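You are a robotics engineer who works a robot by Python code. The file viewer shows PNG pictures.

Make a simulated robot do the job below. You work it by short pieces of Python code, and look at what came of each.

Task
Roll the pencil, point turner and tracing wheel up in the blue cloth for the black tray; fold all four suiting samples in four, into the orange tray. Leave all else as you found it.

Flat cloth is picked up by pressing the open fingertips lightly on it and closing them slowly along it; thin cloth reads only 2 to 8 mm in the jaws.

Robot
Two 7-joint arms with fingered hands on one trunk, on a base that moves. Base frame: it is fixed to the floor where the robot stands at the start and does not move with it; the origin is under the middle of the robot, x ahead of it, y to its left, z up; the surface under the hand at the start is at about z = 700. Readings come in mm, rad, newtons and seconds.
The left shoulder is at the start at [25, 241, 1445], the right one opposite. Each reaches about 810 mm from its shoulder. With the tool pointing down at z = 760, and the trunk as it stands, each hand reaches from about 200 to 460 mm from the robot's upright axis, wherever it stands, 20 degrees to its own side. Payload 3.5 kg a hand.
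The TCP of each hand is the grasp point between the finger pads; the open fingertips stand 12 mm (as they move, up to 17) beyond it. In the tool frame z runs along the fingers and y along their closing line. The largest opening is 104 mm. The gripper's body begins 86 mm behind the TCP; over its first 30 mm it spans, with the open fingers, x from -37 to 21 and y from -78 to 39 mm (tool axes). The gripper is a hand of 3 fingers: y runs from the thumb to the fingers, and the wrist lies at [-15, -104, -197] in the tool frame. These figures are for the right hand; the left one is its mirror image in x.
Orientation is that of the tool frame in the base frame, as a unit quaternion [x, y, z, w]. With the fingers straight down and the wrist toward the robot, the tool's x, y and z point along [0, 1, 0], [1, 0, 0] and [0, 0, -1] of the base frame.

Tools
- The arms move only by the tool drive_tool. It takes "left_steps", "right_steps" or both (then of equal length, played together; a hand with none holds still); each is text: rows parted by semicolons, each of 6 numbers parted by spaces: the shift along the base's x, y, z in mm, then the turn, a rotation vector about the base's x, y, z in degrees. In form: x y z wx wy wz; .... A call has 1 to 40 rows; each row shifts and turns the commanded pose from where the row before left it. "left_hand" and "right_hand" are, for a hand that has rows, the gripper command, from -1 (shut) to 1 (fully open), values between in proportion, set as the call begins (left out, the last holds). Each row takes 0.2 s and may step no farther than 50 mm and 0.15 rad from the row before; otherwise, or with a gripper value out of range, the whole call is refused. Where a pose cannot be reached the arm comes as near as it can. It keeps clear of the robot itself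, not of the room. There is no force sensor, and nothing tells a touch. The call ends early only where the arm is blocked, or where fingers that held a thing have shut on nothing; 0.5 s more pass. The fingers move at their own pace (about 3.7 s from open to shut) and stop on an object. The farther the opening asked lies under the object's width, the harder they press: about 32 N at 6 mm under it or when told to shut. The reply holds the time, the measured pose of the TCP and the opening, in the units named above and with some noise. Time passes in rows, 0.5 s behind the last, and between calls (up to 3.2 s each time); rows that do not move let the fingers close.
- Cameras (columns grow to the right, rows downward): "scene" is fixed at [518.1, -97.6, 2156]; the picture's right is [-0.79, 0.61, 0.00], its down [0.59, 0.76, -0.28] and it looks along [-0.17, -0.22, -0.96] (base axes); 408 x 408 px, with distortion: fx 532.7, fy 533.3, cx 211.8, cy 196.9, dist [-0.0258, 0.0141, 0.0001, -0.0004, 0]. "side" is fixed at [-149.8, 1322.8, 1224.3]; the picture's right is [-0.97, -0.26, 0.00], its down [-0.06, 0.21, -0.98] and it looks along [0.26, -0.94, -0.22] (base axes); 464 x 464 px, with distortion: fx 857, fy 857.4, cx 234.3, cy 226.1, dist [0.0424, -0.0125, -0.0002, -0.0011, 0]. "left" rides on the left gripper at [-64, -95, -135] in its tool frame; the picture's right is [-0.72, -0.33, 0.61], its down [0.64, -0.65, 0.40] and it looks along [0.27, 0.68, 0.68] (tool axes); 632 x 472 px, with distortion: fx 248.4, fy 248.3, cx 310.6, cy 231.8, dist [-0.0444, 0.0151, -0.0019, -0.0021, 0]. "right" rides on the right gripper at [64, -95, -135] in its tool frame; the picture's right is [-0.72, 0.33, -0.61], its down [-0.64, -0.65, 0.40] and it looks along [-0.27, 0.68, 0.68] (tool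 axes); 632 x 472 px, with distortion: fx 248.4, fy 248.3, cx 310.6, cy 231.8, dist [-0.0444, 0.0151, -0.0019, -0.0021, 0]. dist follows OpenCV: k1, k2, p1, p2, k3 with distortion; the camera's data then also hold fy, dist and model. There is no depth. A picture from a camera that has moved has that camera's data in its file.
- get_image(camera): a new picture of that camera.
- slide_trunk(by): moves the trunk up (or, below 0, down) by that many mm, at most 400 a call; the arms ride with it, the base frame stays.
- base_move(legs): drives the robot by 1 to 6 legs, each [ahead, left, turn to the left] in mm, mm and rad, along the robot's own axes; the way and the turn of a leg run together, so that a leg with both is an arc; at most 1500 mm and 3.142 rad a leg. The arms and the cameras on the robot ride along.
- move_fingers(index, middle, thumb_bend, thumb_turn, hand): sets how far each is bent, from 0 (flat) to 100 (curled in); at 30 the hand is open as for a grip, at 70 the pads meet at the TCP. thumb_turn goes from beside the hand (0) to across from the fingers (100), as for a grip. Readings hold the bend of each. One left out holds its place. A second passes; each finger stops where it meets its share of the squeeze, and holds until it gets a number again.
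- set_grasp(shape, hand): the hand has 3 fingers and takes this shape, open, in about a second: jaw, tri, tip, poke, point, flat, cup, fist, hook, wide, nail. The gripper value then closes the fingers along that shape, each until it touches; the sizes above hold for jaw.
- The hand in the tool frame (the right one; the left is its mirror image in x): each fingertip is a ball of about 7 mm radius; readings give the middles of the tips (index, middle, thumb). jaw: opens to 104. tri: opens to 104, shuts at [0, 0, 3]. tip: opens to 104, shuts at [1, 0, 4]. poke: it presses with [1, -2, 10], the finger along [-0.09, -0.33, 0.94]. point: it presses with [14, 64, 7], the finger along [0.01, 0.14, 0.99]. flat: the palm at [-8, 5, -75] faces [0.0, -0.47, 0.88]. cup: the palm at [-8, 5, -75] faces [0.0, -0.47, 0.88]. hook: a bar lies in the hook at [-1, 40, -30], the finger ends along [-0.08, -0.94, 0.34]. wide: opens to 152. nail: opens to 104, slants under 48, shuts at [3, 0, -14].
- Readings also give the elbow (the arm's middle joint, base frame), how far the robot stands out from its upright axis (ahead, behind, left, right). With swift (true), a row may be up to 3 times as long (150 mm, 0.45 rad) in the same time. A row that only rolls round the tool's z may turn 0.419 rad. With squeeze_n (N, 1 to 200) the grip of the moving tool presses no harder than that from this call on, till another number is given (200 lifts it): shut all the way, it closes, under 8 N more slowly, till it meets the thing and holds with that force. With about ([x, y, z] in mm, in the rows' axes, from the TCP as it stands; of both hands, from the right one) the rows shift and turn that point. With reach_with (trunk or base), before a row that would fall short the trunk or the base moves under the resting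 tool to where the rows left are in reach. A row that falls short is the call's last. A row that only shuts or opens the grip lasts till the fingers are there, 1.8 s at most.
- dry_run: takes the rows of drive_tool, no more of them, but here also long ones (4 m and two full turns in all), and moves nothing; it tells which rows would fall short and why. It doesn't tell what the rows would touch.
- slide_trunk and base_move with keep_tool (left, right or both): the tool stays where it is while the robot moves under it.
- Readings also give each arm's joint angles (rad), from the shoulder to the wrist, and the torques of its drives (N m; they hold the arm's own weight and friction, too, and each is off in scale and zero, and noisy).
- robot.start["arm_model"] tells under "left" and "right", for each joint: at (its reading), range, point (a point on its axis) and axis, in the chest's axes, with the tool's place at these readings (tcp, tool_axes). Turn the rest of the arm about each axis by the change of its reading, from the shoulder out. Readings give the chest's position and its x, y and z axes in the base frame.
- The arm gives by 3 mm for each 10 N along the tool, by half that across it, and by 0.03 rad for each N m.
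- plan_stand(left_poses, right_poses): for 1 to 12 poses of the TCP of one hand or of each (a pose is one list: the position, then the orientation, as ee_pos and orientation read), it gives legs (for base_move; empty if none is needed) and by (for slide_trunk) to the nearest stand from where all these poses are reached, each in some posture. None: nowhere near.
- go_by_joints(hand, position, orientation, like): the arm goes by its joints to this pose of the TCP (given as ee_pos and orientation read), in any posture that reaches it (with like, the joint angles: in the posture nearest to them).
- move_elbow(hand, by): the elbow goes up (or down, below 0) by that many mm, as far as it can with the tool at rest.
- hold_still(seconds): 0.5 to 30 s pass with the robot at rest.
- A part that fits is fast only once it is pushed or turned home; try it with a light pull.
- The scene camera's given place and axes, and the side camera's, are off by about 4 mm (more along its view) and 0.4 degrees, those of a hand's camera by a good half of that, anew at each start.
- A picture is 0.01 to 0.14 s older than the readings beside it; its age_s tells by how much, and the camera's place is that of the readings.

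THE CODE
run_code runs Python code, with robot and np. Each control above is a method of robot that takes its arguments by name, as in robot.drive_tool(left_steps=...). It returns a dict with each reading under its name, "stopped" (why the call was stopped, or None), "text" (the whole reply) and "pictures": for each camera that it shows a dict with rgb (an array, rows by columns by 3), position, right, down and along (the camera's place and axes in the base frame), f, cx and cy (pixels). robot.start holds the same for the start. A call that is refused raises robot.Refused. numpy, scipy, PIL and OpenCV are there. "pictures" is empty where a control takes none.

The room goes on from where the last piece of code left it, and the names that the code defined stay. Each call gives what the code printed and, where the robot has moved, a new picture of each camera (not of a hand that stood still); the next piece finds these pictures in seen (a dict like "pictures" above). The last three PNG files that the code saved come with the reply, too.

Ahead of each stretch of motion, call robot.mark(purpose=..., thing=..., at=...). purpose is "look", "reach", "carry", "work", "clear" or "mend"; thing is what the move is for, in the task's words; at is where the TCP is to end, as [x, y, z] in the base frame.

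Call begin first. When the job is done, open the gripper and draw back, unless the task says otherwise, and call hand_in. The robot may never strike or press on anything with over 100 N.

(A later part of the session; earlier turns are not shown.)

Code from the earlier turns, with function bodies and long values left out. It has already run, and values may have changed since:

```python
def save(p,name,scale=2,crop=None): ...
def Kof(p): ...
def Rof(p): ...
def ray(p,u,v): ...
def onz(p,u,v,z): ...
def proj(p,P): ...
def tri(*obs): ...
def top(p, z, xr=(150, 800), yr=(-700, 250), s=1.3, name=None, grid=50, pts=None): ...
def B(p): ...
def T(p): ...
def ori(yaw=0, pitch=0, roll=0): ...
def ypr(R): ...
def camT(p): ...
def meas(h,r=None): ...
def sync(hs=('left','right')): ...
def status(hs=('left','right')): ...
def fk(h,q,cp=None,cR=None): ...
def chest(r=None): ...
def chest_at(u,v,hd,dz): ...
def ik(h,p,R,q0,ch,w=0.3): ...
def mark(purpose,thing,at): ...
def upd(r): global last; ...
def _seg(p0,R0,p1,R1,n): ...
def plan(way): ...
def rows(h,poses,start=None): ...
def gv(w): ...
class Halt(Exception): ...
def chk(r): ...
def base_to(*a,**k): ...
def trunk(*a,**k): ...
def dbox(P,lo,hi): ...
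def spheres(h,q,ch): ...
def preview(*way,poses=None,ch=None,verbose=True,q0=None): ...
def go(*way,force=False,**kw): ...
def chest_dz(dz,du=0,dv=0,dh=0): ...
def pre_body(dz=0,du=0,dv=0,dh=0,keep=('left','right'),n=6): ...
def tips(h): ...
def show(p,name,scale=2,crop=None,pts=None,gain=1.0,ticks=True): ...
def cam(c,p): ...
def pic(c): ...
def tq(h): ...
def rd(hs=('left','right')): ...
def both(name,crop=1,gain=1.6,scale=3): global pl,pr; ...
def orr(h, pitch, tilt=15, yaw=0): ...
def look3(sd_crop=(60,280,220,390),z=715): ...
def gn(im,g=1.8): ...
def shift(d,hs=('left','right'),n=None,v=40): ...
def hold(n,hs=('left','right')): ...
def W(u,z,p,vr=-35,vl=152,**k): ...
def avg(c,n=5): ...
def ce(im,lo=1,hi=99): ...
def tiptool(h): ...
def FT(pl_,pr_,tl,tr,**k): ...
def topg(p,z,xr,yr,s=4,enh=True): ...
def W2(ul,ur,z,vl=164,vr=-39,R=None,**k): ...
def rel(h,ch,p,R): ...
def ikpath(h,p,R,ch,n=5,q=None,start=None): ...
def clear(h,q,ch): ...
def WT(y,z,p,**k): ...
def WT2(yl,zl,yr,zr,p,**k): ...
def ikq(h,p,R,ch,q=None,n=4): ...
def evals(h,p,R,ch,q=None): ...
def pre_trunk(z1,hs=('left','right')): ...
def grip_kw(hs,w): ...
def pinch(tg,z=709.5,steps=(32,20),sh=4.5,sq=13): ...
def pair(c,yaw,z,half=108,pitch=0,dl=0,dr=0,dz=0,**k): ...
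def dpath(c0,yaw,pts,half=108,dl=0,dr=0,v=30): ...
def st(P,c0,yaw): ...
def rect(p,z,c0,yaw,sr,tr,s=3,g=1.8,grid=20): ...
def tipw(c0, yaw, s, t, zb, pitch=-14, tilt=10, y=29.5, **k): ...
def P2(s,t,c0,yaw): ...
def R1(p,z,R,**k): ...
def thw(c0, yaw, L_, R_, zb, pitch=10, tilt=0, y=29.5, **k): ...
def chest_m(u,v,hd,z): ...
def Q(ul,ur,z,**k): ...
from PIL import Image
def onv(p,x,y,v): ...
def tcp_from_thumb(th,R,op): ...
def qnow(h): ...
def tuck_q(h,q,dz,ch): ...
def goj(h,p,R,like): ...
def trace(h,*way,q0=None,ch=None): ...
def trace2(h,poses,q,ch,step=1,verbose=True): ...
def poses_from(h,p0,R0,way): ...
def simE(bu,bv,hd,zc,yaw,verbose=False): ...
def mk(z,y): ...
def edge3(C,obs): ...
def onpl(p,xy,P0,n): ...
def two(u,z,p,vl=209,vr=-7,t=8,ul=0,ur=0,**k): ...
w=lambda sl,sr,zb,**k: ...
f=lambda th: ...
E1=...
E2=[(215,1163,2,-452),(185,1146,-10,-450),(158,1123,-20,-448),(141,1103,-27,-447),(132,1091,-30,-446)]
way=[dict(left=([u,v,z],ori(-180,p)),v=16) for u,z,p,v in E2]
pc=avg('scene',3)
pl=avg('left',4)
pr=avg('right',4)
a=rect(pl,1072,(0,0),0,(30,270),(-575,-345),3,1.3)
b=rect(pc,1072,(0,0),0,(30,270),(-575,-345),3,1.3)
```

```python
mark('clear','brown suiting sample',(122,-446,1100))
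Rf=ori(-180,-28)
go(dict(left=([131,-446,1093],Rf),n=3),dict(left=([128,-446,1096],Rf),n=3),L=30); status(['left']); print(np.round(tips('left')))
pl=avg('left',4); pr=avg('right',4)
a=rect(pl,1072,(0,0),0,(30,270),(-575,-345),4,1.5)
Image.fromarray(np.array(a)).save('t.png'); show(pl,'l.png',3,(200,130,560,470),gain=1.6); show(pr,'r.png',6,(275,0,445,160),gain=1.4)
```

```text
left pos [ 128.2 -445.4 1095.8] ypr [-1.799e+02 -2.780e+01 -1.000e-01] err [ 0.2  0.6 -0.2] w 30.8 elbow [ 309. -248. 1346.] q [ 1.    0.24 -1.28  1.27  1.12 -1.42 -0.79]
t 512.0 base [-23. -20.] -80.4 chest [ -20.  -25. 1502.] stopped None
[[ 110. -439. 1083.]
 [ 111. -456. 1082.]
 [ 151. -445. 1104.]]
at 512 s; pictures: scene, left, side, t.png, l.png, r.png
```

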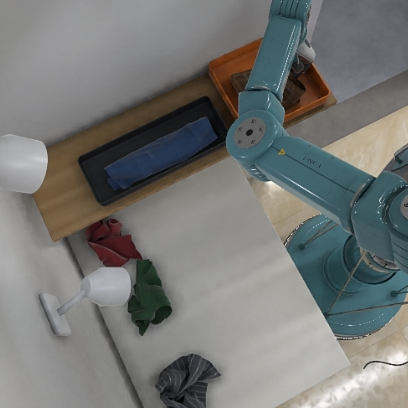

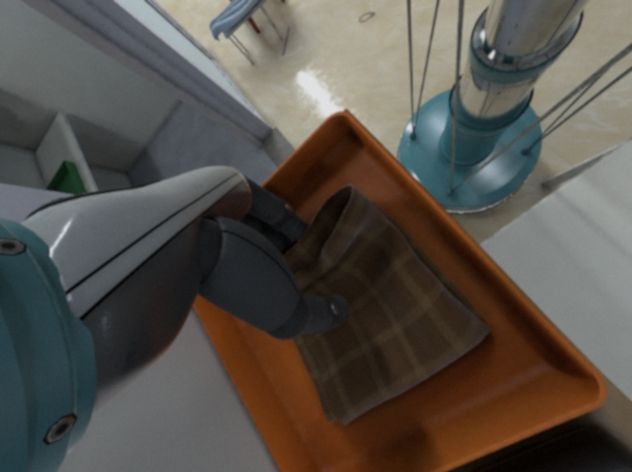

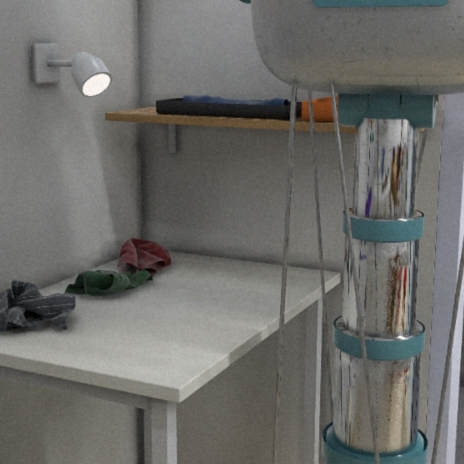

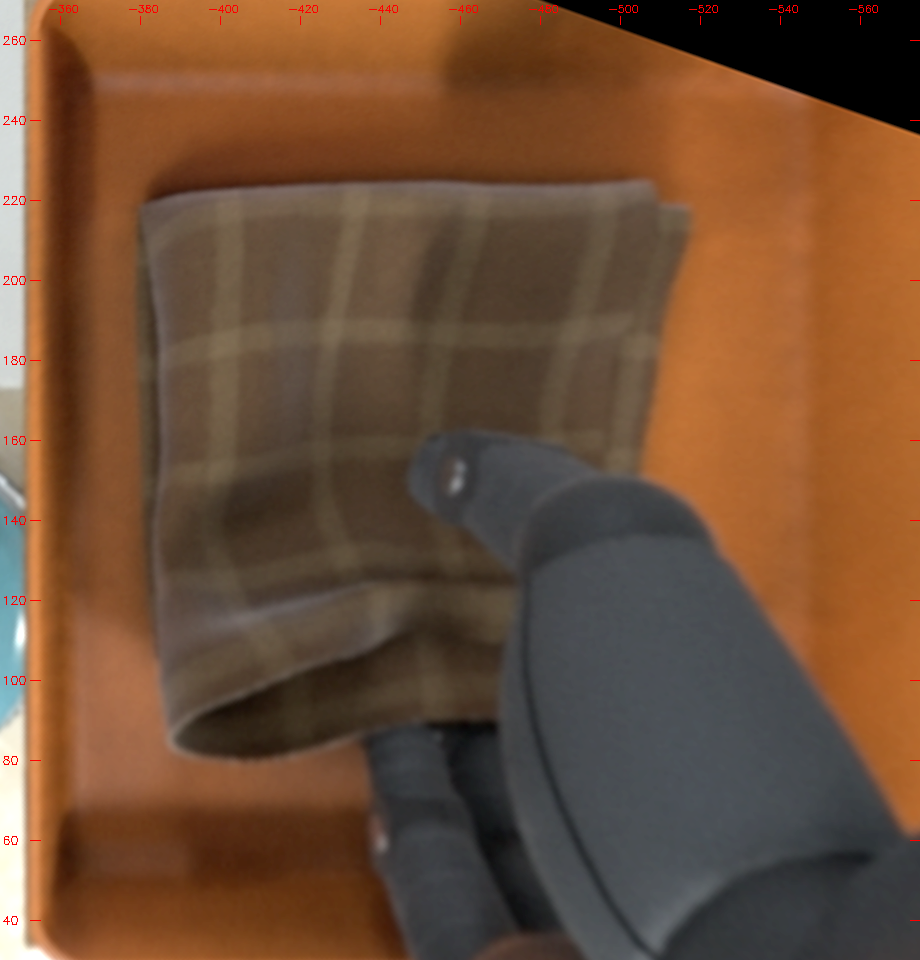

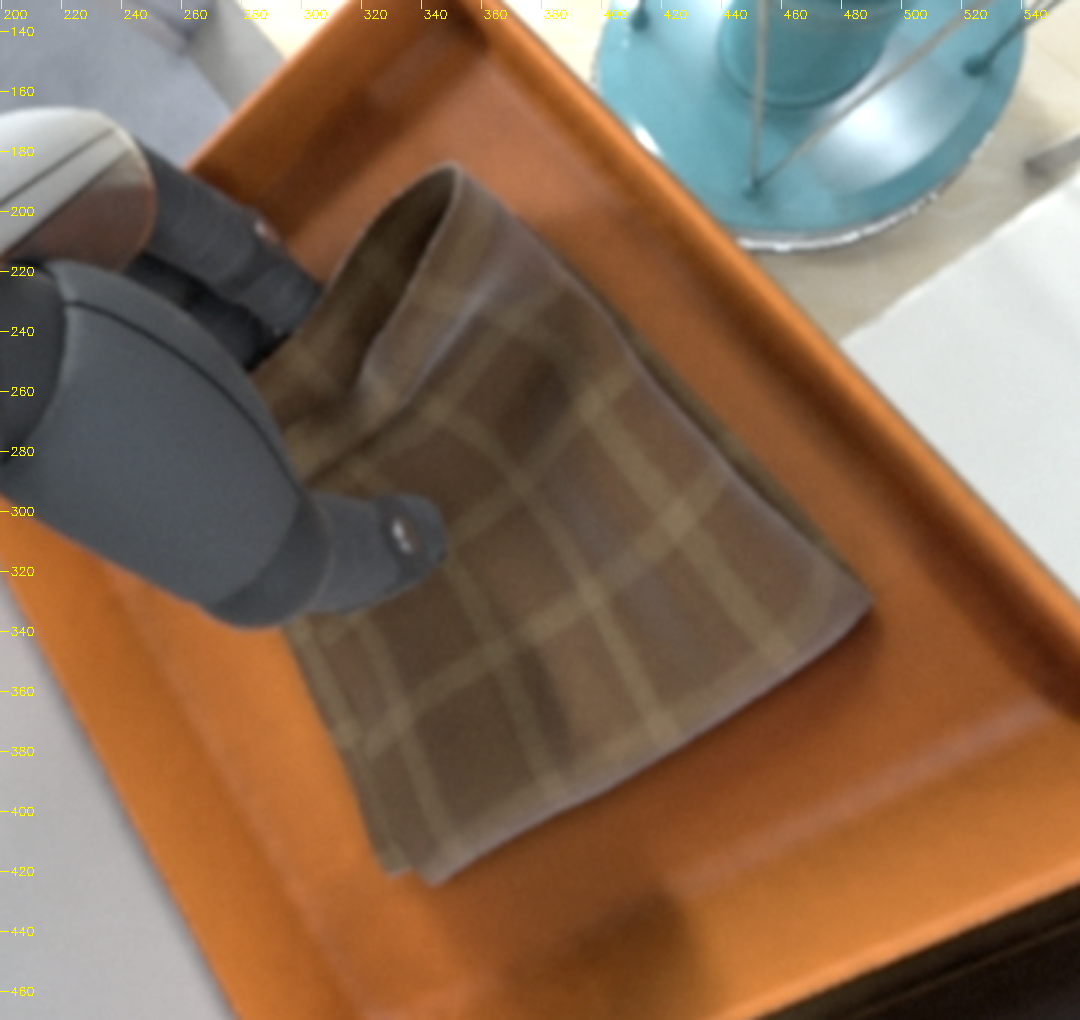

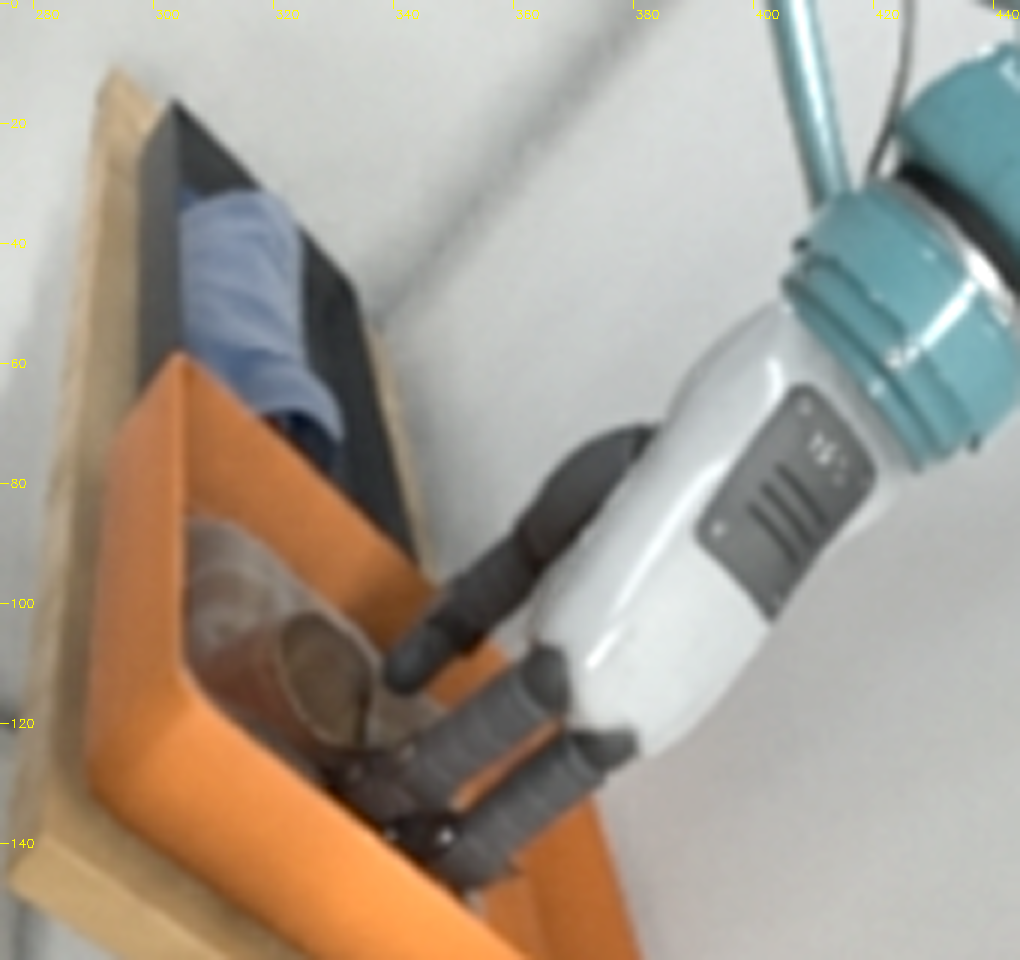

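```python
def tipT(tip,R,y): return (np.array(tip,float)-R.apply([0,y,4.]),R)
go(dict(left=tipT([101,-446,1083],ori(-180,-20),23),n=2),dict(left=tipT([90,-446,1086],ori(-180,-12),23),n=2),dict(left=tipT([88,-446,1120],ori(-180,-5),23),n=2),dict(left=tipT([110,-430,1160],ori(-180,-5),23),n=2))
status(['left'])
pl=avg('left',4); pr=avg('right',4); pc=avg('scene',3)
a=rect(pl,1074,(0,0),0,(30,270),(-575,-345),4,1.5)
Image.fromarray(np.array(a)).save('t.png'); show(pl,'l.png',3,(200,130,560,470),gain=1.6); show(pr,'r.png',6,(275,0,445,160),gain=1.4)
```

```text
left pos [ 133.8 -429.2 1165.9] ypr [-179.7   -5.1    0.2] err [ 1.2  0.8 -0.1] w 30.8 elbow [ 375. -212. 1344.] q [ 0.92  0.48 -1.02  1.53  1.42 -1.37 -0.9 ]
t 514.0 base [-23. -20.] -80.4 chest [ -20.  -25. 1502.] stopped None
at 514 s; pictures: scene, left, side, t.png, l.png, r.png
```

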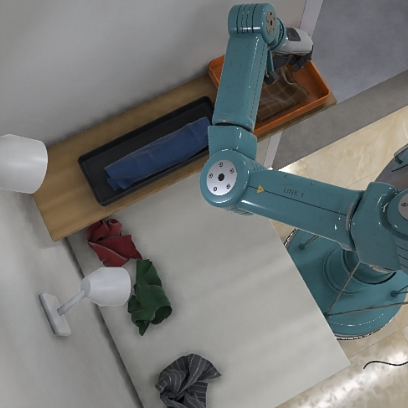

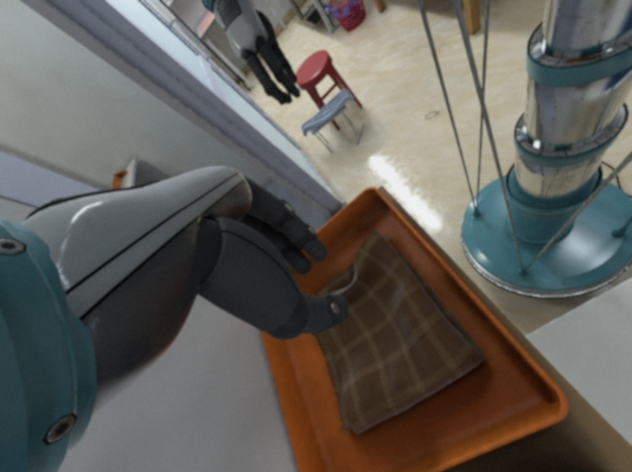

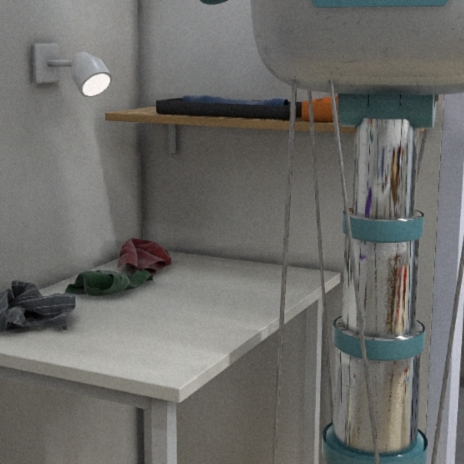

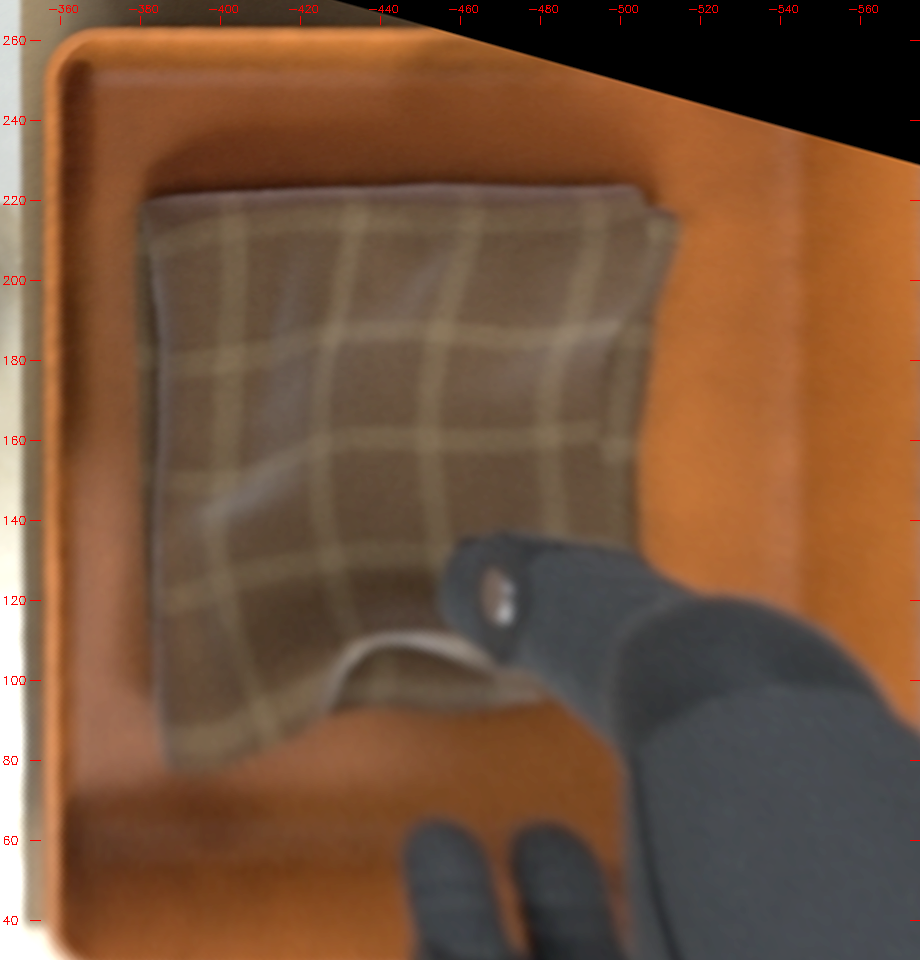

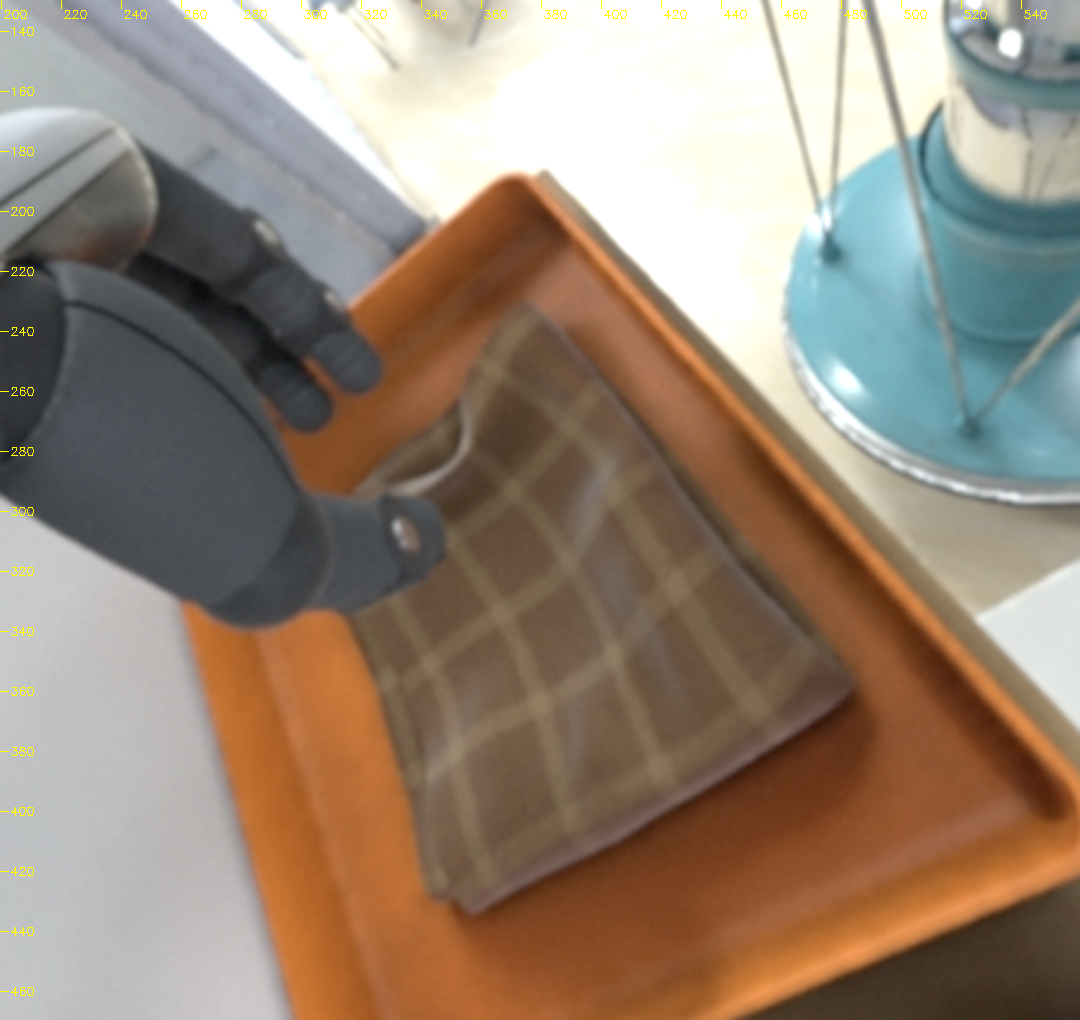

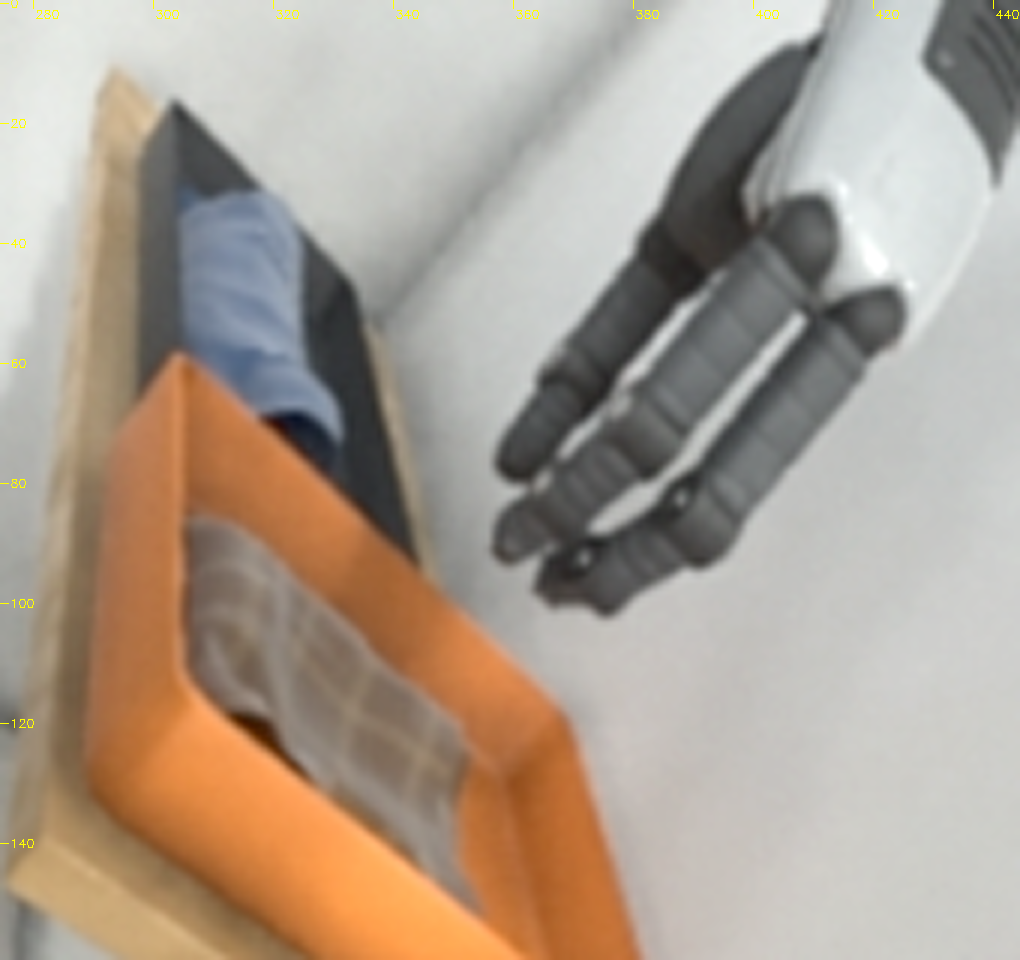

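```python
mark('work','brown suiting sample (press the fold)',(155,-397,1078))
Rd=ori(-180,0)
go(dict(left=([154,-398,1120],Rd),n=7),dict(left=([154,-398,1090],Rd),n=2),dict(left=([154,-398,1078],Rd),n=2),L=78); status(['left']); print(np.round(tips('left')))
pl=avg('left',3); show(pl,'l0.png',3,(200,130,560,470),gain=1.6)
mark('clear','brown suiting sample',(190,-380,1200))
go(dict(left=([154,-398,1120],Rd),n=2),dict(left=([195,-385,1205],ori(-165,0)),v=40),L=40); status(['left'])
pl=avg('left',4); pr=avg('right',4); pc=avg('scene',3)
a=rect(pl,1074,(0,0),0,(30,270),(-575,-345),4,1.5)
Image.fromarray(np.array(a)).save('t.png'); show(pr,'r.png',6,(275,0,445,160),gain=1.4)
```

```text
left pos [ 154.3 -397.4 1078.1] ypr [-1.799e+02  1.000e-01  1.000e-01] err [0.3 0.6 0.1] w 77.2 elbow [ 387. -165. 1307.] q [ 0.72  0.55 -1.    1.47  1.44 -1.2  -1.13]
t 516.7 base [-23. -20.] -80.4 chest [ -20.  -25. 1502.] stopped None
[[ 109. -392. 1075.]
 [ 110. -408. 1074.]
 [ 201. -398. 1075.]]
left pos [ 195.2 -384.1 1204.8] ypr [-1.65e+02 -1.00e-01 -1.00e-01] err [ 0.2  0.9 -0.2] w 39.2 elbow [ 449. -140. 1357.] q [ 0.8   0.8  -0.88  1.88  1.49 -1.26 -0.66]
t 518.2 base [-23. -20.] -80.4 chest [ -20.  -25. 1502.] stopped None
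at 518 s; pictures: scene, left, side, l0.png, t.png, r.png
```

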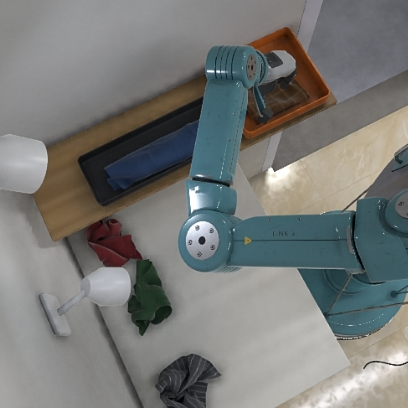

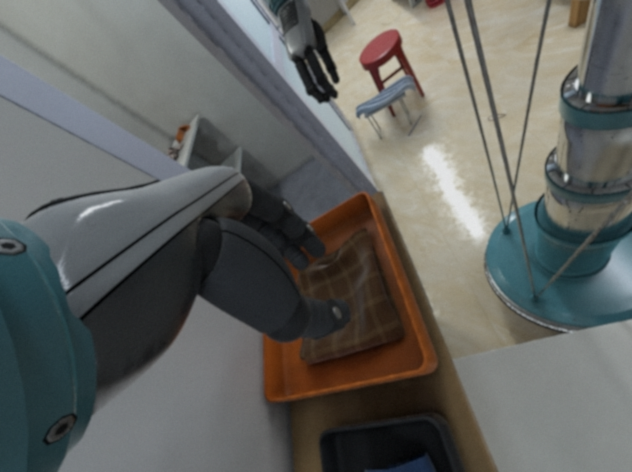

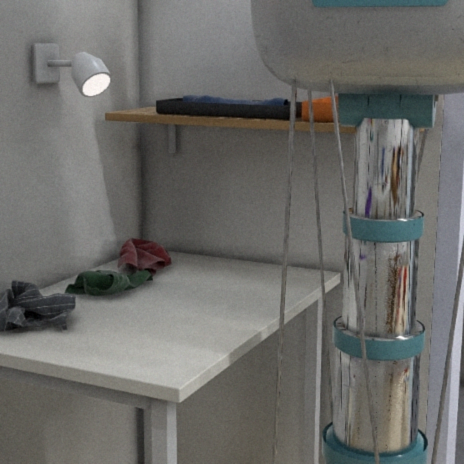

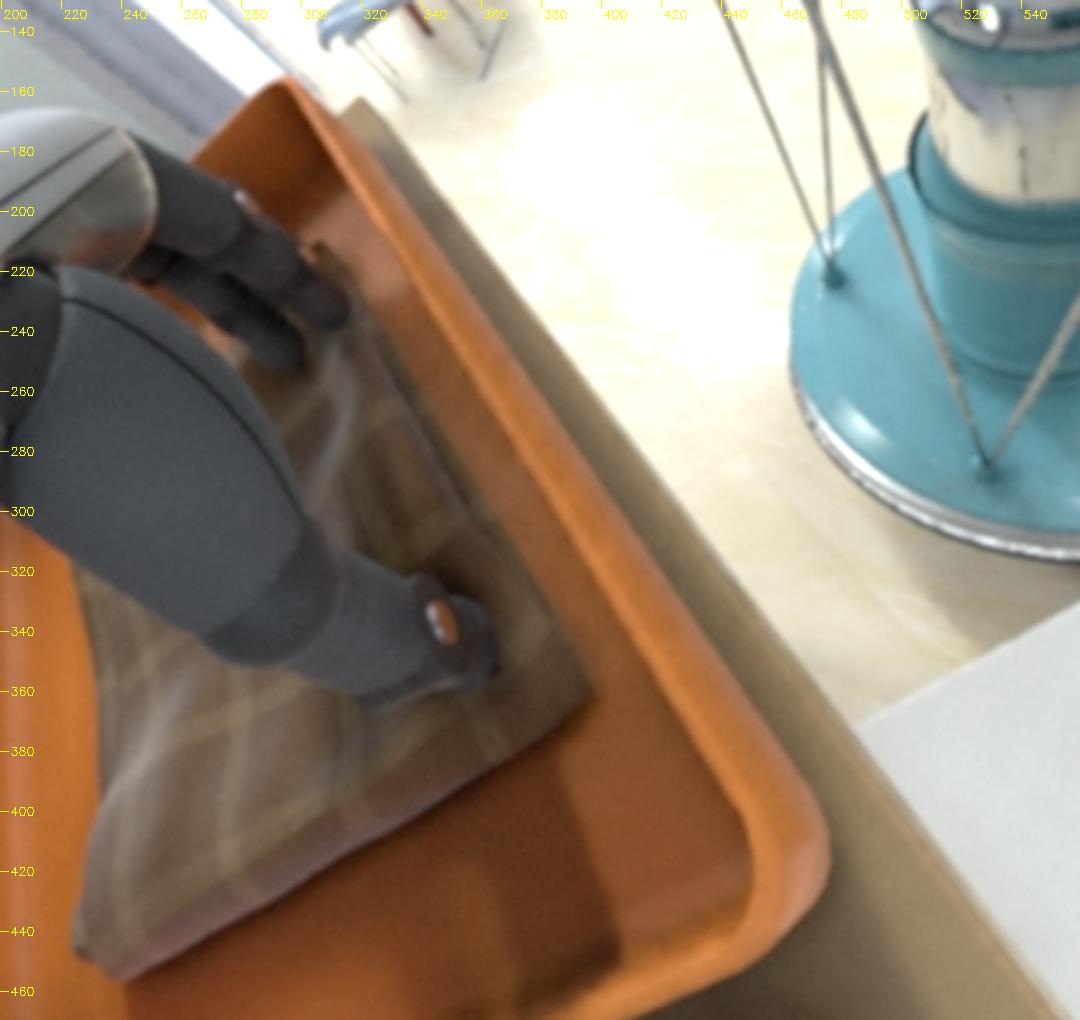

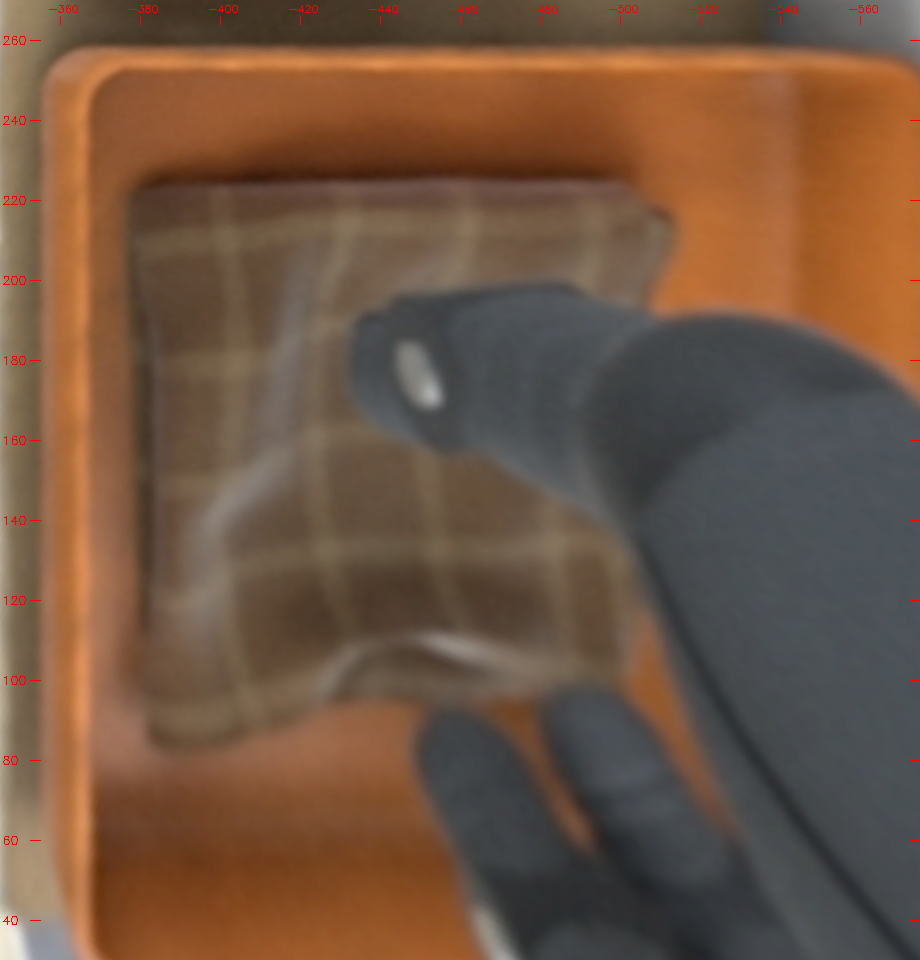

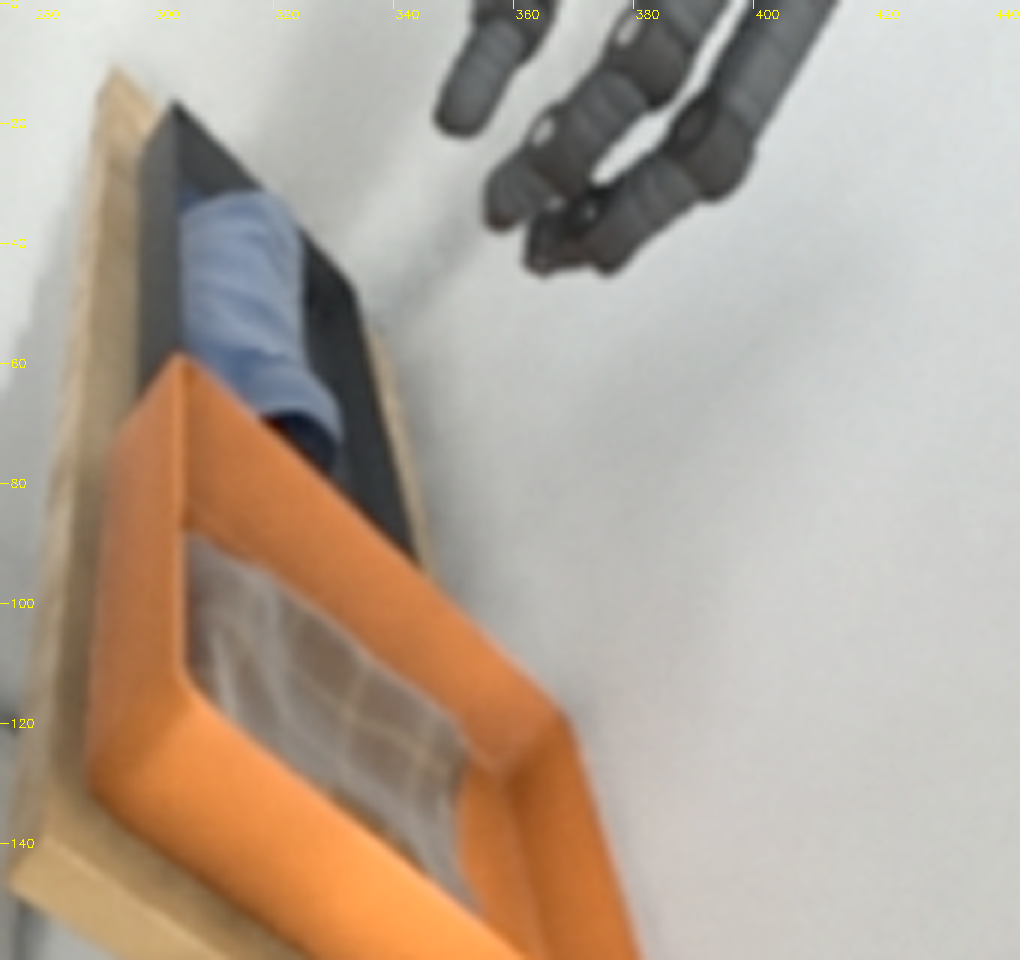

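```python
pc=avg('scene',12); ps=avg('side',12)
show(pc,'c.png',7,(75,205,235,408),gain=1.7); show(ps,'s.png',7,(0,225,190,345),gain=1.7)
```

```text
at 518 s; pictures: c.png, s.png
```

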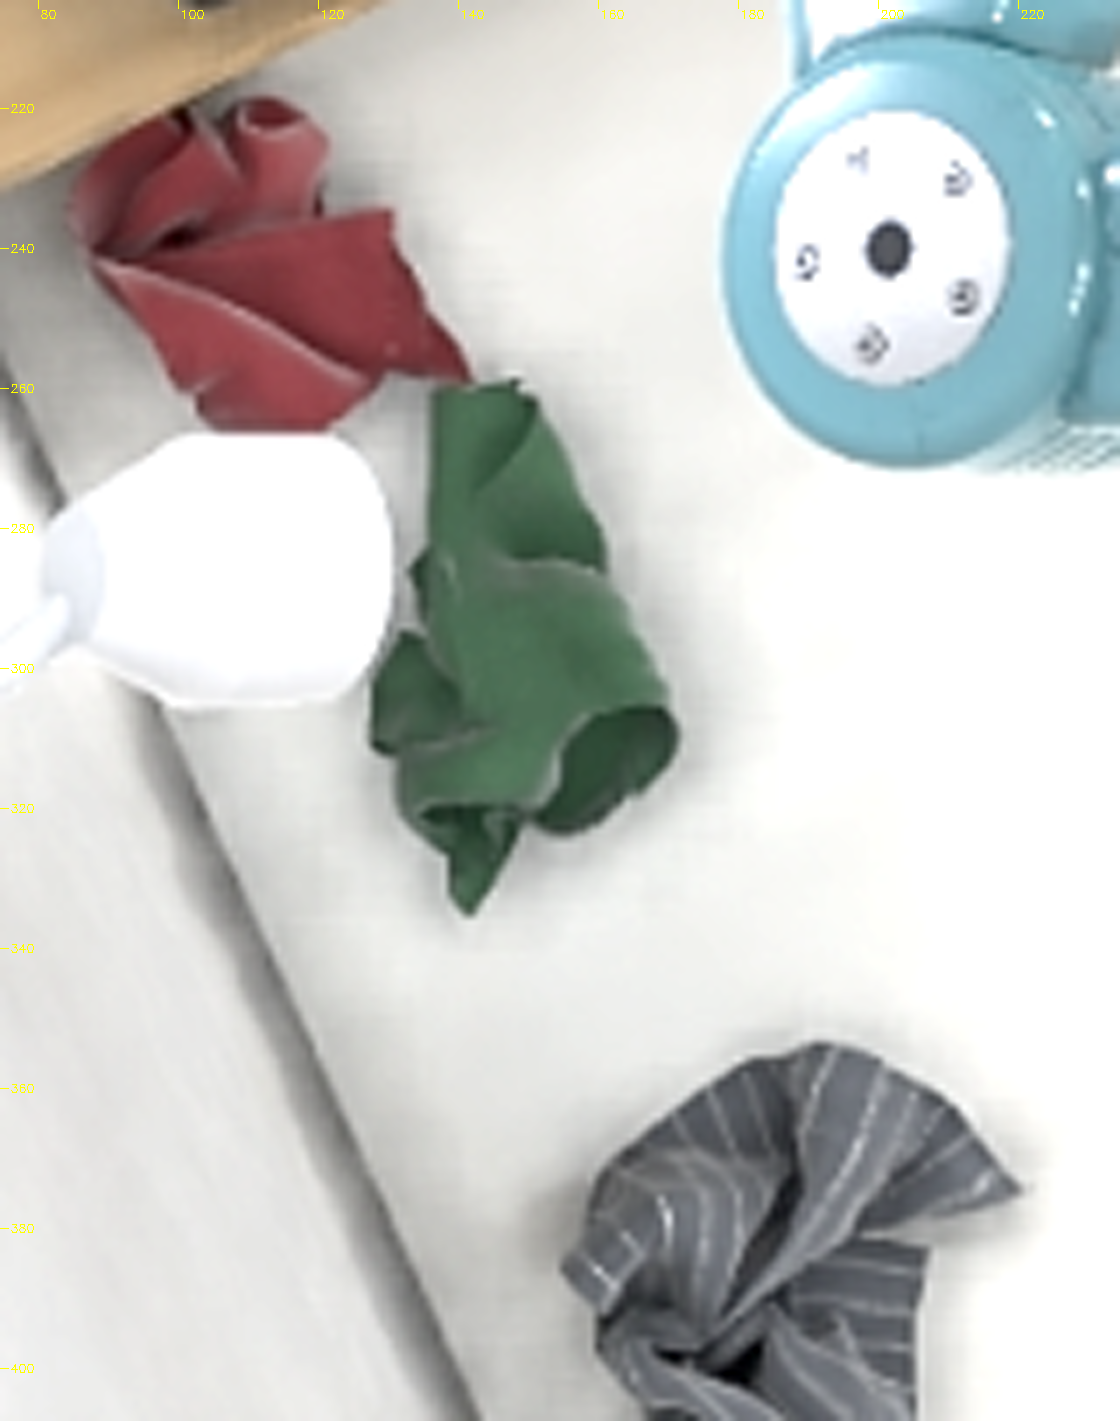

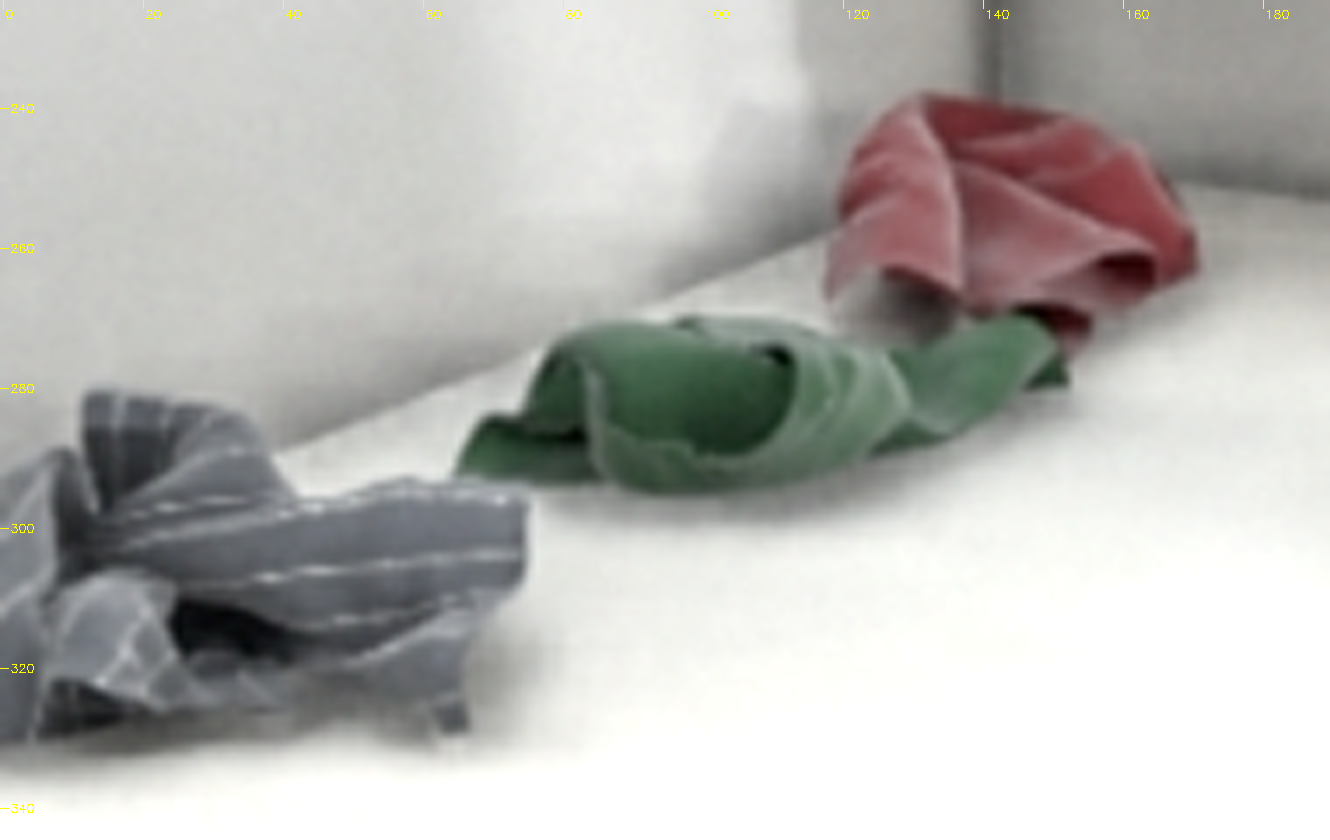

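```python
mark('reach','grey striped suiting sample',(520,60,730))
base_to(-86,145,-13.5); status()
way=[dict(left=([445,120,1125],ori(-15,0)),right=([275,-50,1095],ori(0,0)),v=40)]
preview(*way); go(*way); status(); pre_trunk(1200)
```

```text
left pos [ 333.1  201.2 1204.3] ypr [-97.7   0.   -0.1] err [0. 0. 0.] w 40.0 elbow [ 205.  530. 1356.] q [ 0.8   0.8  -0.88  1.87  1.49 -1.26 -0.67]
right pos [ 140.6 -158.  1110.5] ypr [45.6  5.3 -0.2] err [0. 0. 0.] w 35.6 elbow [-149. -387. 1420.] q [ 0.17  1.35 -0.87  2.2   1.17 -0.45 -0.31]
t 521.6 base [-82. 140.] -12.8 chest [ -82.  141. 1502.] stopped None
left 12 rows; clearance (259, 'lamp', 14, 11) ik err 0.0 end elbow [ 178.  376. 1263.] q [ 0.58  0.22 -0.71  1.57  0.14 -1.36  0.67] ext 451
right 12 rows; clearance (96, 'rwall', 5, 0) ik err 0.0 end elbow [ -28. -260. 1261.] q [ 0.41  0.55 -0.96  2.03  0.18 -1.33  0.85] ext 356
left pos [ 444.3  121.  1125.1] ypr [-15.1   0.   -0.2] err [-0.7  1.   0.1] w 40.0 elbow [ 200.  399. 1284.] q [ 0.68  0.32 -0.89  1.58  0.25 -1.33  0.83]
right pos [ 275.   -50.1 1095.1] ypr [ 0.  -0.2 -0. ] err [-0.  -0.1  0.1] w 35.6 elbow [ -49. -230. 1237.] q [ 0.28  0.45 -0.78  2.03  0.13 -1.35  0.68]
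t 524.5 base [-82. 140.] -12.7 chest [ -82.  141. 1502.] stopped None
left (1200, (180, 'table', 14), [221.0, 404.0, 962.0]) (1200, (180, 'table', 14), [221.0, 404.0, 962.0])
right (1301, (65, 'shelf', 5), [-42.0, -237.0, 1031.0]) (1200, (102, 'shelf', 5), [-38.0, -240.0, 926.0])
at 524 s; pictures: scene, right, left, side
```

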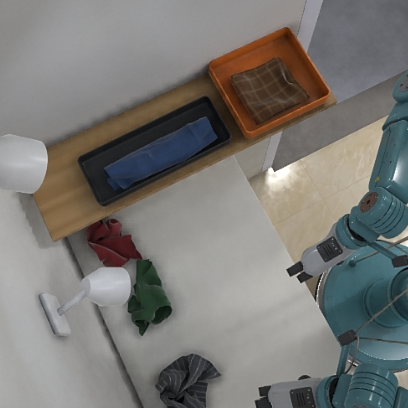

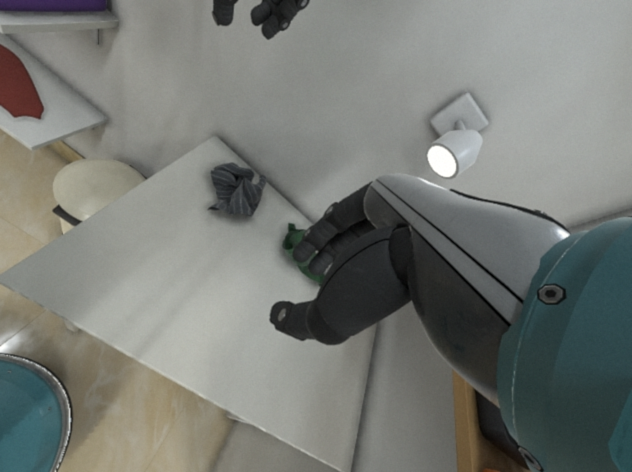

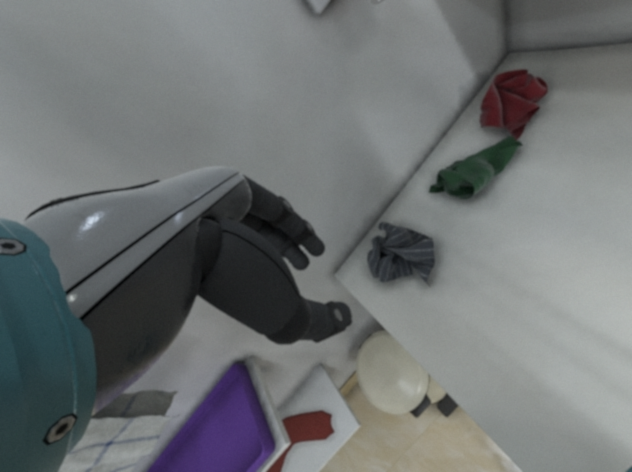

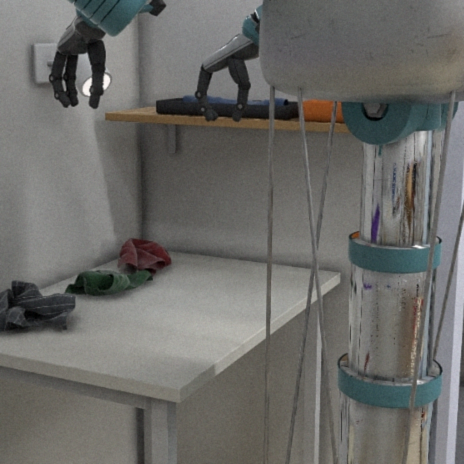

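```python
trunk(-302); status()
pl=avg('left',6); pr=avg('right',6); pc=avg('scene',6); ps=avg('side',6)
G=np.array([590,50,720.])
def around(p,X,r,name,scale,gain=1.8,pts=None):
    c=np.array(proj(p,X)).ravel(); H,W=p['rgb'].shape[:2]
    show(p,name,scale,(int(max(0,c[0]-r)),int(max(0,c[1]-r)),int(min(W,c[0]+r)),int(min(H,c[1]+r))),gain=gain,pts=pts)
around(pl,G,85,'l.png',6); around(pr,G,60,'r.png',8); around(pc,G,45,'c.png',10)
```

```text
left pos [444.  120.8 824.1] ypr [-14.8   0.   -0.2] err [0. 0. 0.] w 40.0 elbow [178. 366. 930.] q [ 0.53  0.18 -0.6   1.78  0.02 -1.47  0.6 ]
right pos [274.7 -50.  793.9] ypr [0.  0.1 0.1] err [0. 0. 0.] w 35.6 elbow [ -66. -189.  905.] q [ 0.13  0.32 -0.6   2.18 -0.02 -1.41  0.48]
t 528.6 base [-82. 140.] -12.7 chest [ -38.  131. 1200.] stopped None
at 529 s; pictures: scene, right, left, side, l.png, r.png, c.png
```

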